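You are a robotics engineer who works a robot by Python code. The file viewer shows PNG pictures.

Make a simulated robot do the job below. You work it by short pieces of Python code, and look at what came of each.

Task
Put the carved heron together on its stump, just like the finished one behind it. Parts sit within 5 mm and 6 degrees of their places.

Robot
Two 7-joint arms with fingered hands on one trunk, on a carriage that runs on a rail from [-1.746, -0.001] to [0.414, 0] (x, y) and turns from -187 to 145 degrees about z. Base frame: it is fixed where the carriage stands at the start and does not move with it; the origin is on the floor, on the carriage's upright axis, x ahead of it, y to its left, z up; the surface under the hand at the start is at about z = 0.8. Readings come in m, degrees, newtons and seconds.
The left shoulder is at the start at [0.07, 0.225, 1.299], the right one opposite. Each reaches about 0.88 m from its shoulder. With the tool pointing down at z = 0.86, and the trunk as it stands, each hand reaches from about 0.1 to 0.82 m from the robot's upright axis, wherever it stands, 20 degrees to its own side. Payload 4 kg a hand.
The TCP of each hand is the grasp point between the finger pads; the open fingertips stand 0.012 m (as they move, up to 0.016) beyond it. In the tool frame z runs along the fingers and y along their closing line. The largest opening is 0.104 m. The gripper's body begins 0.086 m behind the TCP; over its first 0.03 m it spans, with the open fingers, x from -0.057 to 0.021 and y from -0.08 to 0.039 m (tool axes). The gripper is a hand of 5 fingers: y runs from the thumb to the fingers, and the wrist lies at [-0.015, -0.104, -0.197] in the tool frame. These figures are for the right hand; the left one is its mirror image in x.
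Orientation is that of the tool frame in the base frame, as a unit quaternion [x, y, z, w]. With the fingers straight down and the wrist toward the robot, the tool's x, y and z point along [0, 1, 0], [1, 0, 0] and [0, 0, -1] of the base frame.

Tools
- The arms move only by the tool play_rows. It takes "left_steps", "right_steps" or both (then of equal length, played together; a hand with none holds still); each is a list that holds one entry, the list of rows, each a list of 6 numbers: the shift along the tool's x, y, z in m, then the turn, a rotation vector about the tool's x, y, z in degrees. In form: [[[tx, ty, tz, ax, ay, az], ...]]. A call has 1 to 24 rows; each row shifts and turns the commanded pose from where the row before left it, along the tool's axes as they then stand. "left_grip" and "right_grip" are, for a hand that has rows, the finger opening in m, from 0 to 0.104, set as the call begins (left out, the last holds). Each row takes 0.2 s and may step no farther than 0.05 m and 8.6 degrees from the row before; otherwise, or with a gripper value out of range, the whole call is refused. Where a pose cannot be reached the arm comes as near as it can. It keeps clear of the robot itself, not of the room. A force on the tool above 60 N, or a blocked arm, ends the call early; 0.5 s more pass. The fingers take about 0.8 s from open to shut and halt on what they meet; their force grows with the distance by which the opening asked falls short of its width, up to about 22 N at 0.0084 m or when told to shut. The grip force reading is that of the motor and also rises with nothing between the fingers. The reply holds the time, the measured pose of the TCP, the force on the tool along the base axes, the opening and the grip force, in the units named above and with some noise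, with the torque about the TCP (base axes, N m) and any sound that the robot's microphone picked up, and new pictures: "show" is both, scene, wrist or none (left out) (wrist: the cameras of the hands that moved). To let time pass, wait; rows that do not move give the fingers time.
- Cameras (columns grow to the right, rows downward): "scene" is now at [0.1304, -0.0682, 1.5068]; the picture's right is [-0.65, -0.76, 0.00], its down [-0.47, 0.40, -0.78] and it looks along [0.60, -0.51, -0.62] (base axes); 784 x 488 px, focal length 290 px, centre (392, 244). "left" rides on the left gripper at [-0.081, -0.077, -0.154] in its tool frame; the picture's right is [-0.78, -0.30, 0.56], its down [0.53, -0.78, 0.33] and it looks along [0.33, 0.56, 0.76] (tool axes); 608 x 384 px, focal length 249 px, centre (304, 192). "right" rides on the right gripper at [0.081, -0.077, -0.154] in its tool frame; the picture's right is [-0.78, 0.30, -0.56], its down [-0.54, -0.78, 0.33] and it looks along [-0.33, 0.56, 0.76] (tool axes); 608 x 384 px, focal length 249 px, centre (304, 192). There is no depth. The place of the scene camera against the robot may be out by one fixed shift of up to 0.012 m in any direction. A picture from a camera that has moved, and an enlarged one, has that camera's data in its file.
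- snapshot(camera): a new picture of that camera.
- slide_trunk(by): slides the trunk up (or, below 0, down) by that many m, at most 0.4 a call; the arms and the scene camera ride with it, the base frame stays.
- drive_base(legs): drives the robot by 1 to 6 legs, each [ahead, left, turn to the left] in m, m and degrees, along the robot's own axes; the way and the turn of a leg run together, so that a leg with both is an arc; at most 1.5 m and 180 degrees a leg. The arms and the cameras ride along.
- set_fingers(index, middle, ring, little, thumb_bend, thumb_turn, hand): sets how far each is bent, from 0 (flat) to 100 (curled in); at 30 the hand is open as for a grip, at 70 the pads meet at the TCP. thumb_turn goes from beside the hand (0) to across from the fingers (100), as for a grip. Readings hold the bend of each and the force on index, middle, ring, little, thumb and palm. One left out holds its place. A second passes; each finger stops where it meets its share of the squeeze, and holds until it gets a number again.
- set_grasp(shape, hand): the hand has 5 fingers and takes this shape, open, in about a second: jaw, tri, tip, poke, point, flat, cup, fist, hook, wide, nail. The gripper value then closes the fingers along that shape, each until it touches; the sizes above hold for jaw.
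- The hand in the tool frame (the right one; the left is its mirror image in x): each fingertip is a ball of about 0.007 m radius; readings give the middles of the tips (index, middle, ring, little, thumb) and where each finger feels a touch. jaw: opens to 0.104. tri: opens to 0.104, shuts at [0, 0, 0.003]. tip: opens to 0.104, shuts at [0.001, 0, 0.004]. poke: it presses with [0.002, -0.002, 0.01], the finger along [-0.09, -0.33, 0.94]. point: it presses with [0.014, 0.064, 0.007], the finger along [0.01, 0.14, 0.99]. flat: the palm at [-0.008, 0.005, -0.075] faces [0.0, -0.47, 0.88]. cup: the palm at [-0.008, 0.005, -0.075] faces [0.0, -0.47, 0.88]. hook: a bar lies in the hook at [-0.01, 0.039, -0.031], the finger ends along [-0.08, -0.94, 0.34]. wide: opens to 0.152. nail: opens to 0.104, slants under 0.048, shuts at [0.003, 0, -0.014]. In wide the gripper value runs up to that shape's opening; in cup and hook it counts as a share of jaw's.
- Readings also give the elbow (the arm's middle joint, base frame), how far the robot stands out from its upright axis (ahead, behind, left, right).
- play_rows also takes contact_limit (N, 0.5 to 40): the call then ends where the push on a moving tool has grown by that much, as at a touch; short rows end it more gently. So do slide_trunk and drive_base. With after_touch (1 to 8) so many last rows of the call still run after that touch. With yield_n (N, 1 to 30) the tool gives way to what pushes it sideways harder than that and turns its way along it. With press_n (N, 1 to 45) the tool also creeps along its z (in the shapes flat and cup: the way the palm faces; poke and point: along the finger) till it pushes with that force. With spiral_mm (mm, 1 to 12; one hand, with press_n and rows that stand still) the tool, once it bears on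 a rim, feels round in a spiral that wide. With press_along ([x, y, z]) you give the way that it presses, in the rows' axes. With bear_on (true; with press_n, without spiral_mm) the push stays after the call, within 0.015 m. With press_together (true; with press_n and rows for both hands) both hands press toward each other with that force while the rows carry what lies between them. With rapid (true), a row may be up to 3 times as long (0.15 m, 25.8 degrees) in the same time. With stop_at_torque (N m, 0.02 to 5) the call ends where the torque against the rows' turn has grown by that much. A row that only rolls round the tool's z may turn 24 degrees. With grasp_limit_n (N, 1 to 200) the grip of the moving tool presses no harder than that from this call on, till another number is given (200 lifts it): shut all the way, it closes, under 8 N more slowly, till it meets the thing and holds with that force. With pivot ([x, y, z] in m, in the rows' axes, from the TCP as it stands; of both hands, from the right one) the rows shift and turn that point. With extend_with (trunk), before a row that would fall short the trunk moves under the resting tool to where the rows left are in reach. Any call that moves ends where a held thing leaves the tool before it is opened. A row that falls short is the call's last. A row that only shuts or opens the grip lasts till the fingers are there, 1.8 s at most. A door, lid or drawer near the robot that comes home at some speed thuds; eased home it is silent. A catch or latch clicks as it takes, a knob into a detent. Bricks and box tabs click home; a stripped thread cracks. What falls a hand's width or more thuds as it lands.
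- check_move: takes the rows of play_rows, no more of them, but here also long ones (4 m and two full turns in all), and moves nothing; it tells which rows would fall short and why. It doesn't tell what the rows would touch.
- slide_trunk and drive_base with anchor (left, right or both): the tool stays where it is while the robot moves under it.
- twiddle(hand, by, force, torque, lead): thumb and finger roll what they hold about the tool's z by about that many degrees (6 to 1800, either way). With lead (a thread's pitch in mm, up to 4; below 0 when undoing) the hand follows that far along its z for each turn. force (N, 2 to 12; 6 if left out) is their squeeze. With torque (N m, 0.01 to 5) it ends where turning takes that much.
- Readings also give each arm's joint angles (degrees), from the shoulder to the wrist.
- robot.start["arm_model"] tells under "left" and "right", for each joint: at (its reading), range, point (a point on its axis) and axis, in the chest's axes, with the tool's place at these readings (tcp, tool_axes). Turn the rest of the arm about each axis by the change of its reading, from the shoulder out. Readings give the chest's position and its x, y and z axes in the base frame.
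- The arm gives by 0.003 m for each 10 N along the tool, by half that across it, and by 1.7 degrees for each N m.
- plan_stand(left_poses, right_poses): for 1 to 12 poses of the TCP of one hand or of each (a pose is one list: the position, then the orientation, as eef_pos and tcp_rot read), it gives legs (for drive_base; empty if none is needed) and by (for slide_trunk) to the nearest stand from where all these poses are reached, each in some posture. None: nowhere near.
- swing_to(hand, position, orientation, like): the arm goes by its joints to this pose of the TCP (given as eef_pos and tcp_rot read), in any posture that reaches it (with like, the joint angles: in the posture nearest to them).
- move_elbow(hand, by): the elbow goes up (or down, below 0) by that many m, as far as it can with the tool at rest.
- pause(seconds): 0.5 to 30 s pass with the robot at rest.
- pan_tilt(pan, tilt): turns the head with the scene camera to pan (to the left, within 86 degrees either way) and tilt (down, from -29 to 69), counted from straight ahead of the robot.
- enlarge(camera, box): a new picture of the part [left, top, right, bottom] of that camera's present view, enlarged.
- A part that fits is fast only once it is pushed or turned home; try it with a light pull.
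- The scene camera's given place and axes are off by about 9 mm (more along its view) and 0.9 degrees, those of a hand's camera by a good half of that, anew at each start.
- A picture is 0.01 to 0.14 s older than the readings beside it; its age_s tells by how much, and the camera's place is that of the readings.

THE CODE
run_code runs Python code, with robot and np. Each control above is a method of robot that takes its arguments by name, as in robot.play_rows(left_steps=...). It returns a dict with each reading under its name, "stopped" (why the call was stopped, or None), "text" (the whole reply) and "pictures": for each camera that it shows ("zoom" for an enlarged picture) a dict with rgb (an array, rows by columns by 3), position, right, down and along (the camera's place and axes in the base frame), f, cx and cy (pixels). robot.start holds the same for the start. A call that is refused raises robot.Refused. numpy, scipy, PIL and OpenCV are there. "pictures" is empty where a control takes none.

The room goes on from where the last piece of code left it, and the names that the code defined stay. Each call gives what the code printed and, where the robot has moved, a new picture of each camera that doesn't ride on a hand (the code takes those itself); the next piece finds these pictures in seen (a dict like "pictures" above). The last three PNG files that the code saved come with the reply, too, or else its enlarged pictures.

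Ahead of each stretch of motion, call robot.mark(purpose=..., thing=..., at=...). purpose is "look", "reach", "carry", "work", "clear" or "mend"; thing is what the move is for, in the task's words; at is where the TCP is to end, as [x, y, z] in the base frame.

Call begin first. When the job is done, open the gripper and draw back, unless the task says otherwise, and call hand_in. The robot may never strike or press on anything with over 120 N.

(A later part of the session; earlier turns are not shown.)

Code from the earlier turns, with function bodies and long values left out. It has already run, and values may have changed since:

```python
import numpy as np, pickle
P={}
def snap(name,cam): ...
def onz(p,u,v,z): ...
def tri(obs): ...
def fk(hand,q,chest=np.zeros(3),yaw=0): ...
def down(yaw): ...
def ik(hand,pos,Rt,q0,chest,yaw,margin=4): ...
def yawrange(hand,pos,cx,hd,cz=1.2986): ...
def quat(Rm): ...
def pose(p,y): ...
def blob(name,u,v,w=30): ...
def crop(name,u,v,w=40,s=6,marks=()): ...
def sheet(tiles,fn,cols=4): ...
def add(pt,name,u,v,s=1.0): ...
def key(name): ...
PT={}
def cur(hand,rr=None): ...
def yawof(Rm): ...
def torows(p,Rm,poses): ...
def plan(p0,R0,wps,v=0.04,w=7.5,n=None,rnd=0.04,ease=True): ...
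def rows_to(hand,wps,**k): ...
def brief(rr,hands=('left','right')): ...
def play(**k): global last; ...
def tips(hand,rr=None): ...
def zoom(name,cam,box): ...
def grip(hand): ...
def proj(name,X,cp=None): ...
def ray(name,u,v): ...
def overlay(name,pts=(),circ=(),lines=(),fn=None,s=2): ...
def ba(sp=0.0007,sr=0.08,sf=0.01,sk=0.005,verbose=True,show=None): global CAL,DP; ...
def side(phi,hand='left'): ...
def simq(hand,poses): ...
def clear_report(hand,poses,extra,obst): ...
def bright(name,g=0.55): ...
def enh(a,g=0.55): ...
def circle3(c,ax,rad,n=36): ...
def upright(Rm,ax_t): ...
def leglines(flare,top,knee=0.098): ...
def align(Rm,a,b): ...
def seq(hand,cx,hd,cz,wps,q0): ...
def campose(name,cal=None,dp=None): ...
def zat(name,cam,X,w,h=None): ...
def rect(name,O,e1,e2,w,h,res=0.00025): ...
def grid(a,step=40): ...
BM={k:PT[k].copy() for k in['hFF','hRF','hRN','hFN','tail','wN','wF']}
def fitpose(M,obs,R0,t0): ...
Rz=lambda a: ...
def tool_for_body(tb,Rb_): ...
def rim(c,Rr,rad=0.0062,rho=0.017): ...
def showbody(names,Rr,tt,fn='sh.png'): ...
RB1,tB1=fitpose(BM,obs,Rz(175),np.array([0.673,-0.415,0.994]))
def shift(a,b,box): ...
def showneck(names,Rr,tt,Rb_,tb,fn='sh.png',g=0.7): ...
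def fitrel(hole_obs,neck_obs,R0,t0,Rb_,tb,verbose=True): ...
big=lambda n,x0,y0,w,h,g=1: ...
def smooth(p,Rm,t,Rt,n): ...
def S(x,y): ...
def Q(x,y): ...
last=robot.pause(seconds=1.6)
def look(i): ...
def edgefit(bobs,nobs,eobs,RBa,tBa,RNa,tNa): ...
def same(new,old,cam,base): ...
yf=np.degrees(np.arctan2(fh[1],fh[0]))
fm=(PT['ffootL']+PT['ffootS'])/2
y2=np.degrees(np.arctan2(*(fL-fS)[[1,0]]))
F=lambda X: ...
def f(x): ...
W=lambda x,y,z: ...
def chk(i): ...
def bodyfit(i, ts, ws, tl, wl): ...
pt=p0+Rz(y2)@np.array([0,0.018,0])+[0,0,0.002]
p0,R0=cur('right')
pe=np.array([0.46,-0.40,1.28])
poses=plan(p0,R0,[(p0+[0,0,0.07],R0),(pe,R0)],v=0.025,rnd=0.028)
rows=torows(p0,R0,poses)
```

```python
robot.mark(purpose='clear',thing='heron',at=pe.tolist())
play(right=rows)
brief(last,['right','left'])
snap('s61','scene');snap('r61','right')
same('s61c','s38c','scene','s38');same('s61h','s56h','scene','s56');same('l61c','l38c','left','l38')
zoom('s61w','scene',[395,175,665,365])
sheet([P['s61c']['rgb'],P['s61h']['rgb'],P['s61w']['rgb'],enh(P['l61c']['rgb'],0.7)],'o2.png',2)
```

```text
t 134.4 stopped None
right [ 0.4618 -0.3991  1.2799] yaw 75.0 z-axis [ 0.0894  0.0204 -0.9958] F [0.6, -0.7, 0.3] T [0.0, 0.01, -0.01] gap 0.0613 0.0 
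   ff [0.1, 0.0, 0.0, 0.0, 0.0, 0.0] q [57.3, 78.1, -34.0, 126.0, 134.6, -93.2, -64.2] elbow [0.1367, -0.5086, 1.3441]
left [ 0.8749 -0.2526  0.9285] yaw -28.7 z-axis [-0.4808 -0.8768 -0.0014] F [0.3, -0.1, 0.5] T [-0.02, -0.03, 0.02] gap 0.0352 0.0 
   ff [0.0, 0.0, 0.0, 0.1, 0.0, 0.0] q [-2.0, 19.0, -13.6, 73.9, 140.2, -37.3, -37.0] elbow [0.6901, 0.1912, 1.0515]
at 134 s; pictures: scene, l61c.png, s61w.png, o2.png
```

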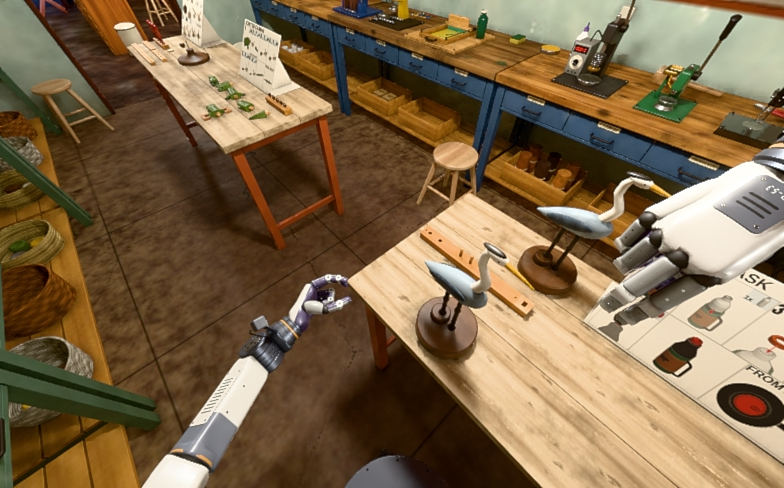

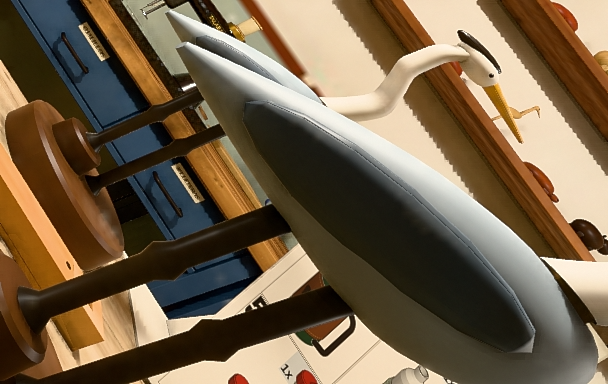

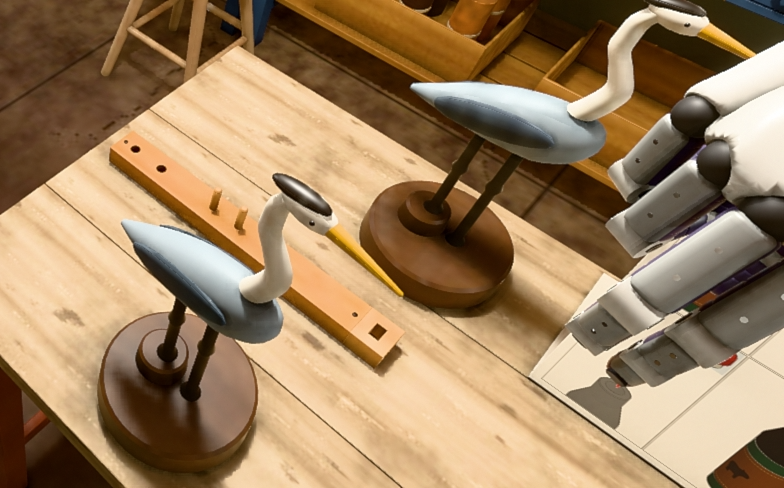

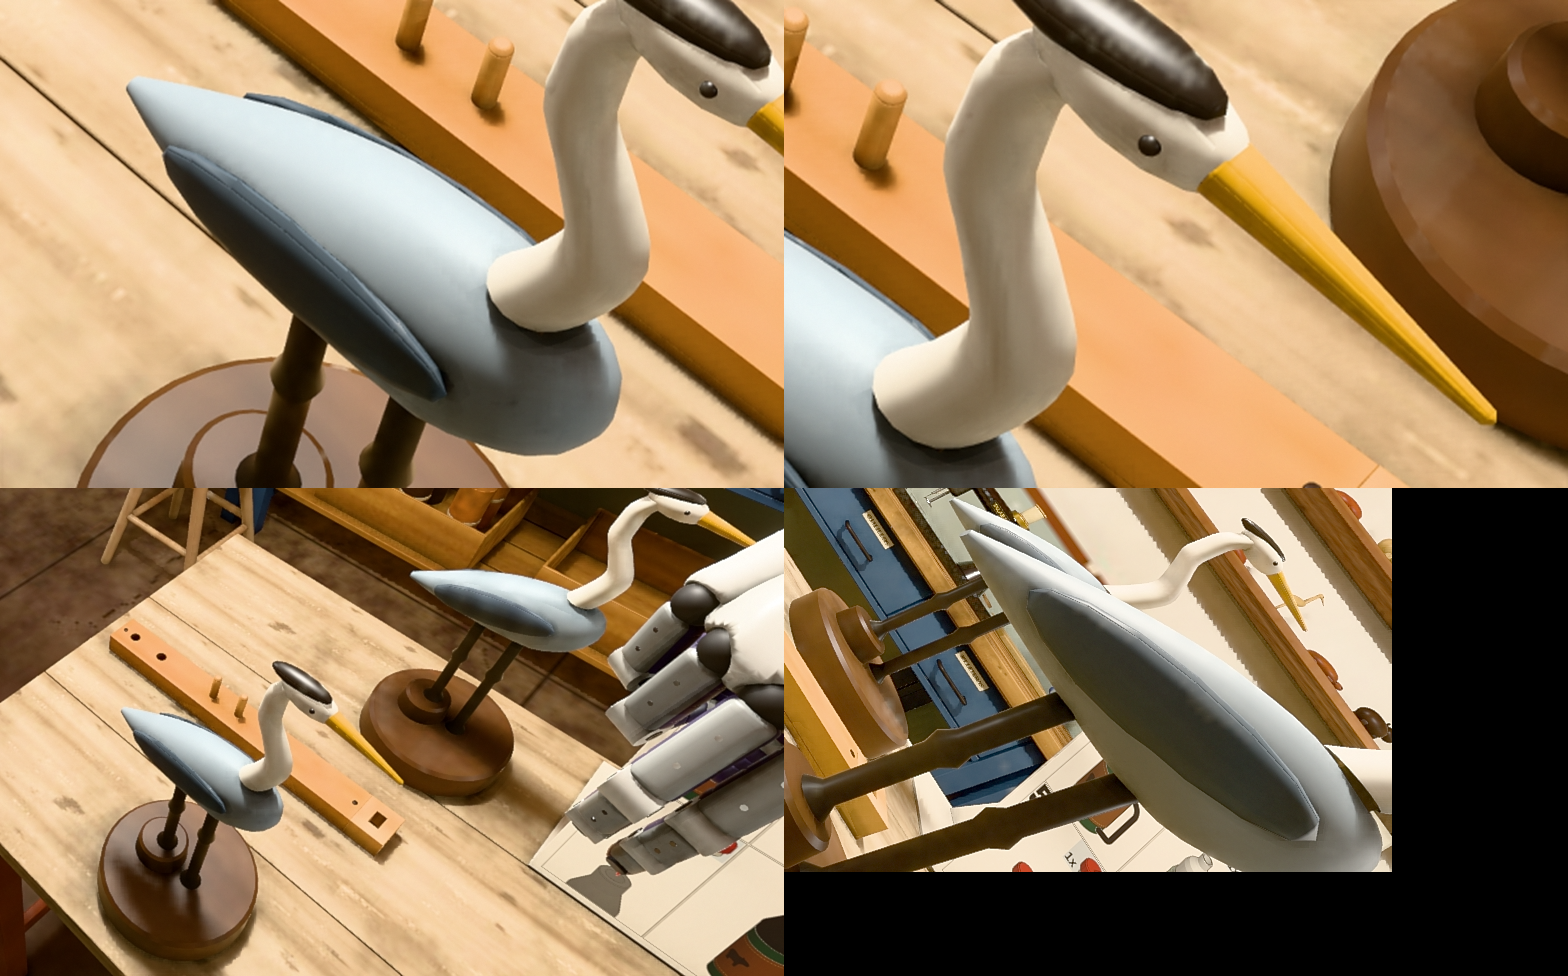

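```python
bodyfit(61,(132,83),(441,396),(180,46),(531,352))
print('beak',F(onz('s61h',707,417,1.1706)),'eye',F(onz('s61h',365,145,1.182)))
```

```text
tail [-102.3   -1.4  998.2] nominal [-101.3   -0.4  998.5]
wF [  39.6  -24.2 1038.8] nominal [  39.9  -24.  1039. ]
beak [ 123.3    2.1 1170.6] eye [  60.6   -8.5 1182. ]
at 134 s; pictures: none, as the robot has not moved
```

Request:
hand_in()

```text
Handed in.
```

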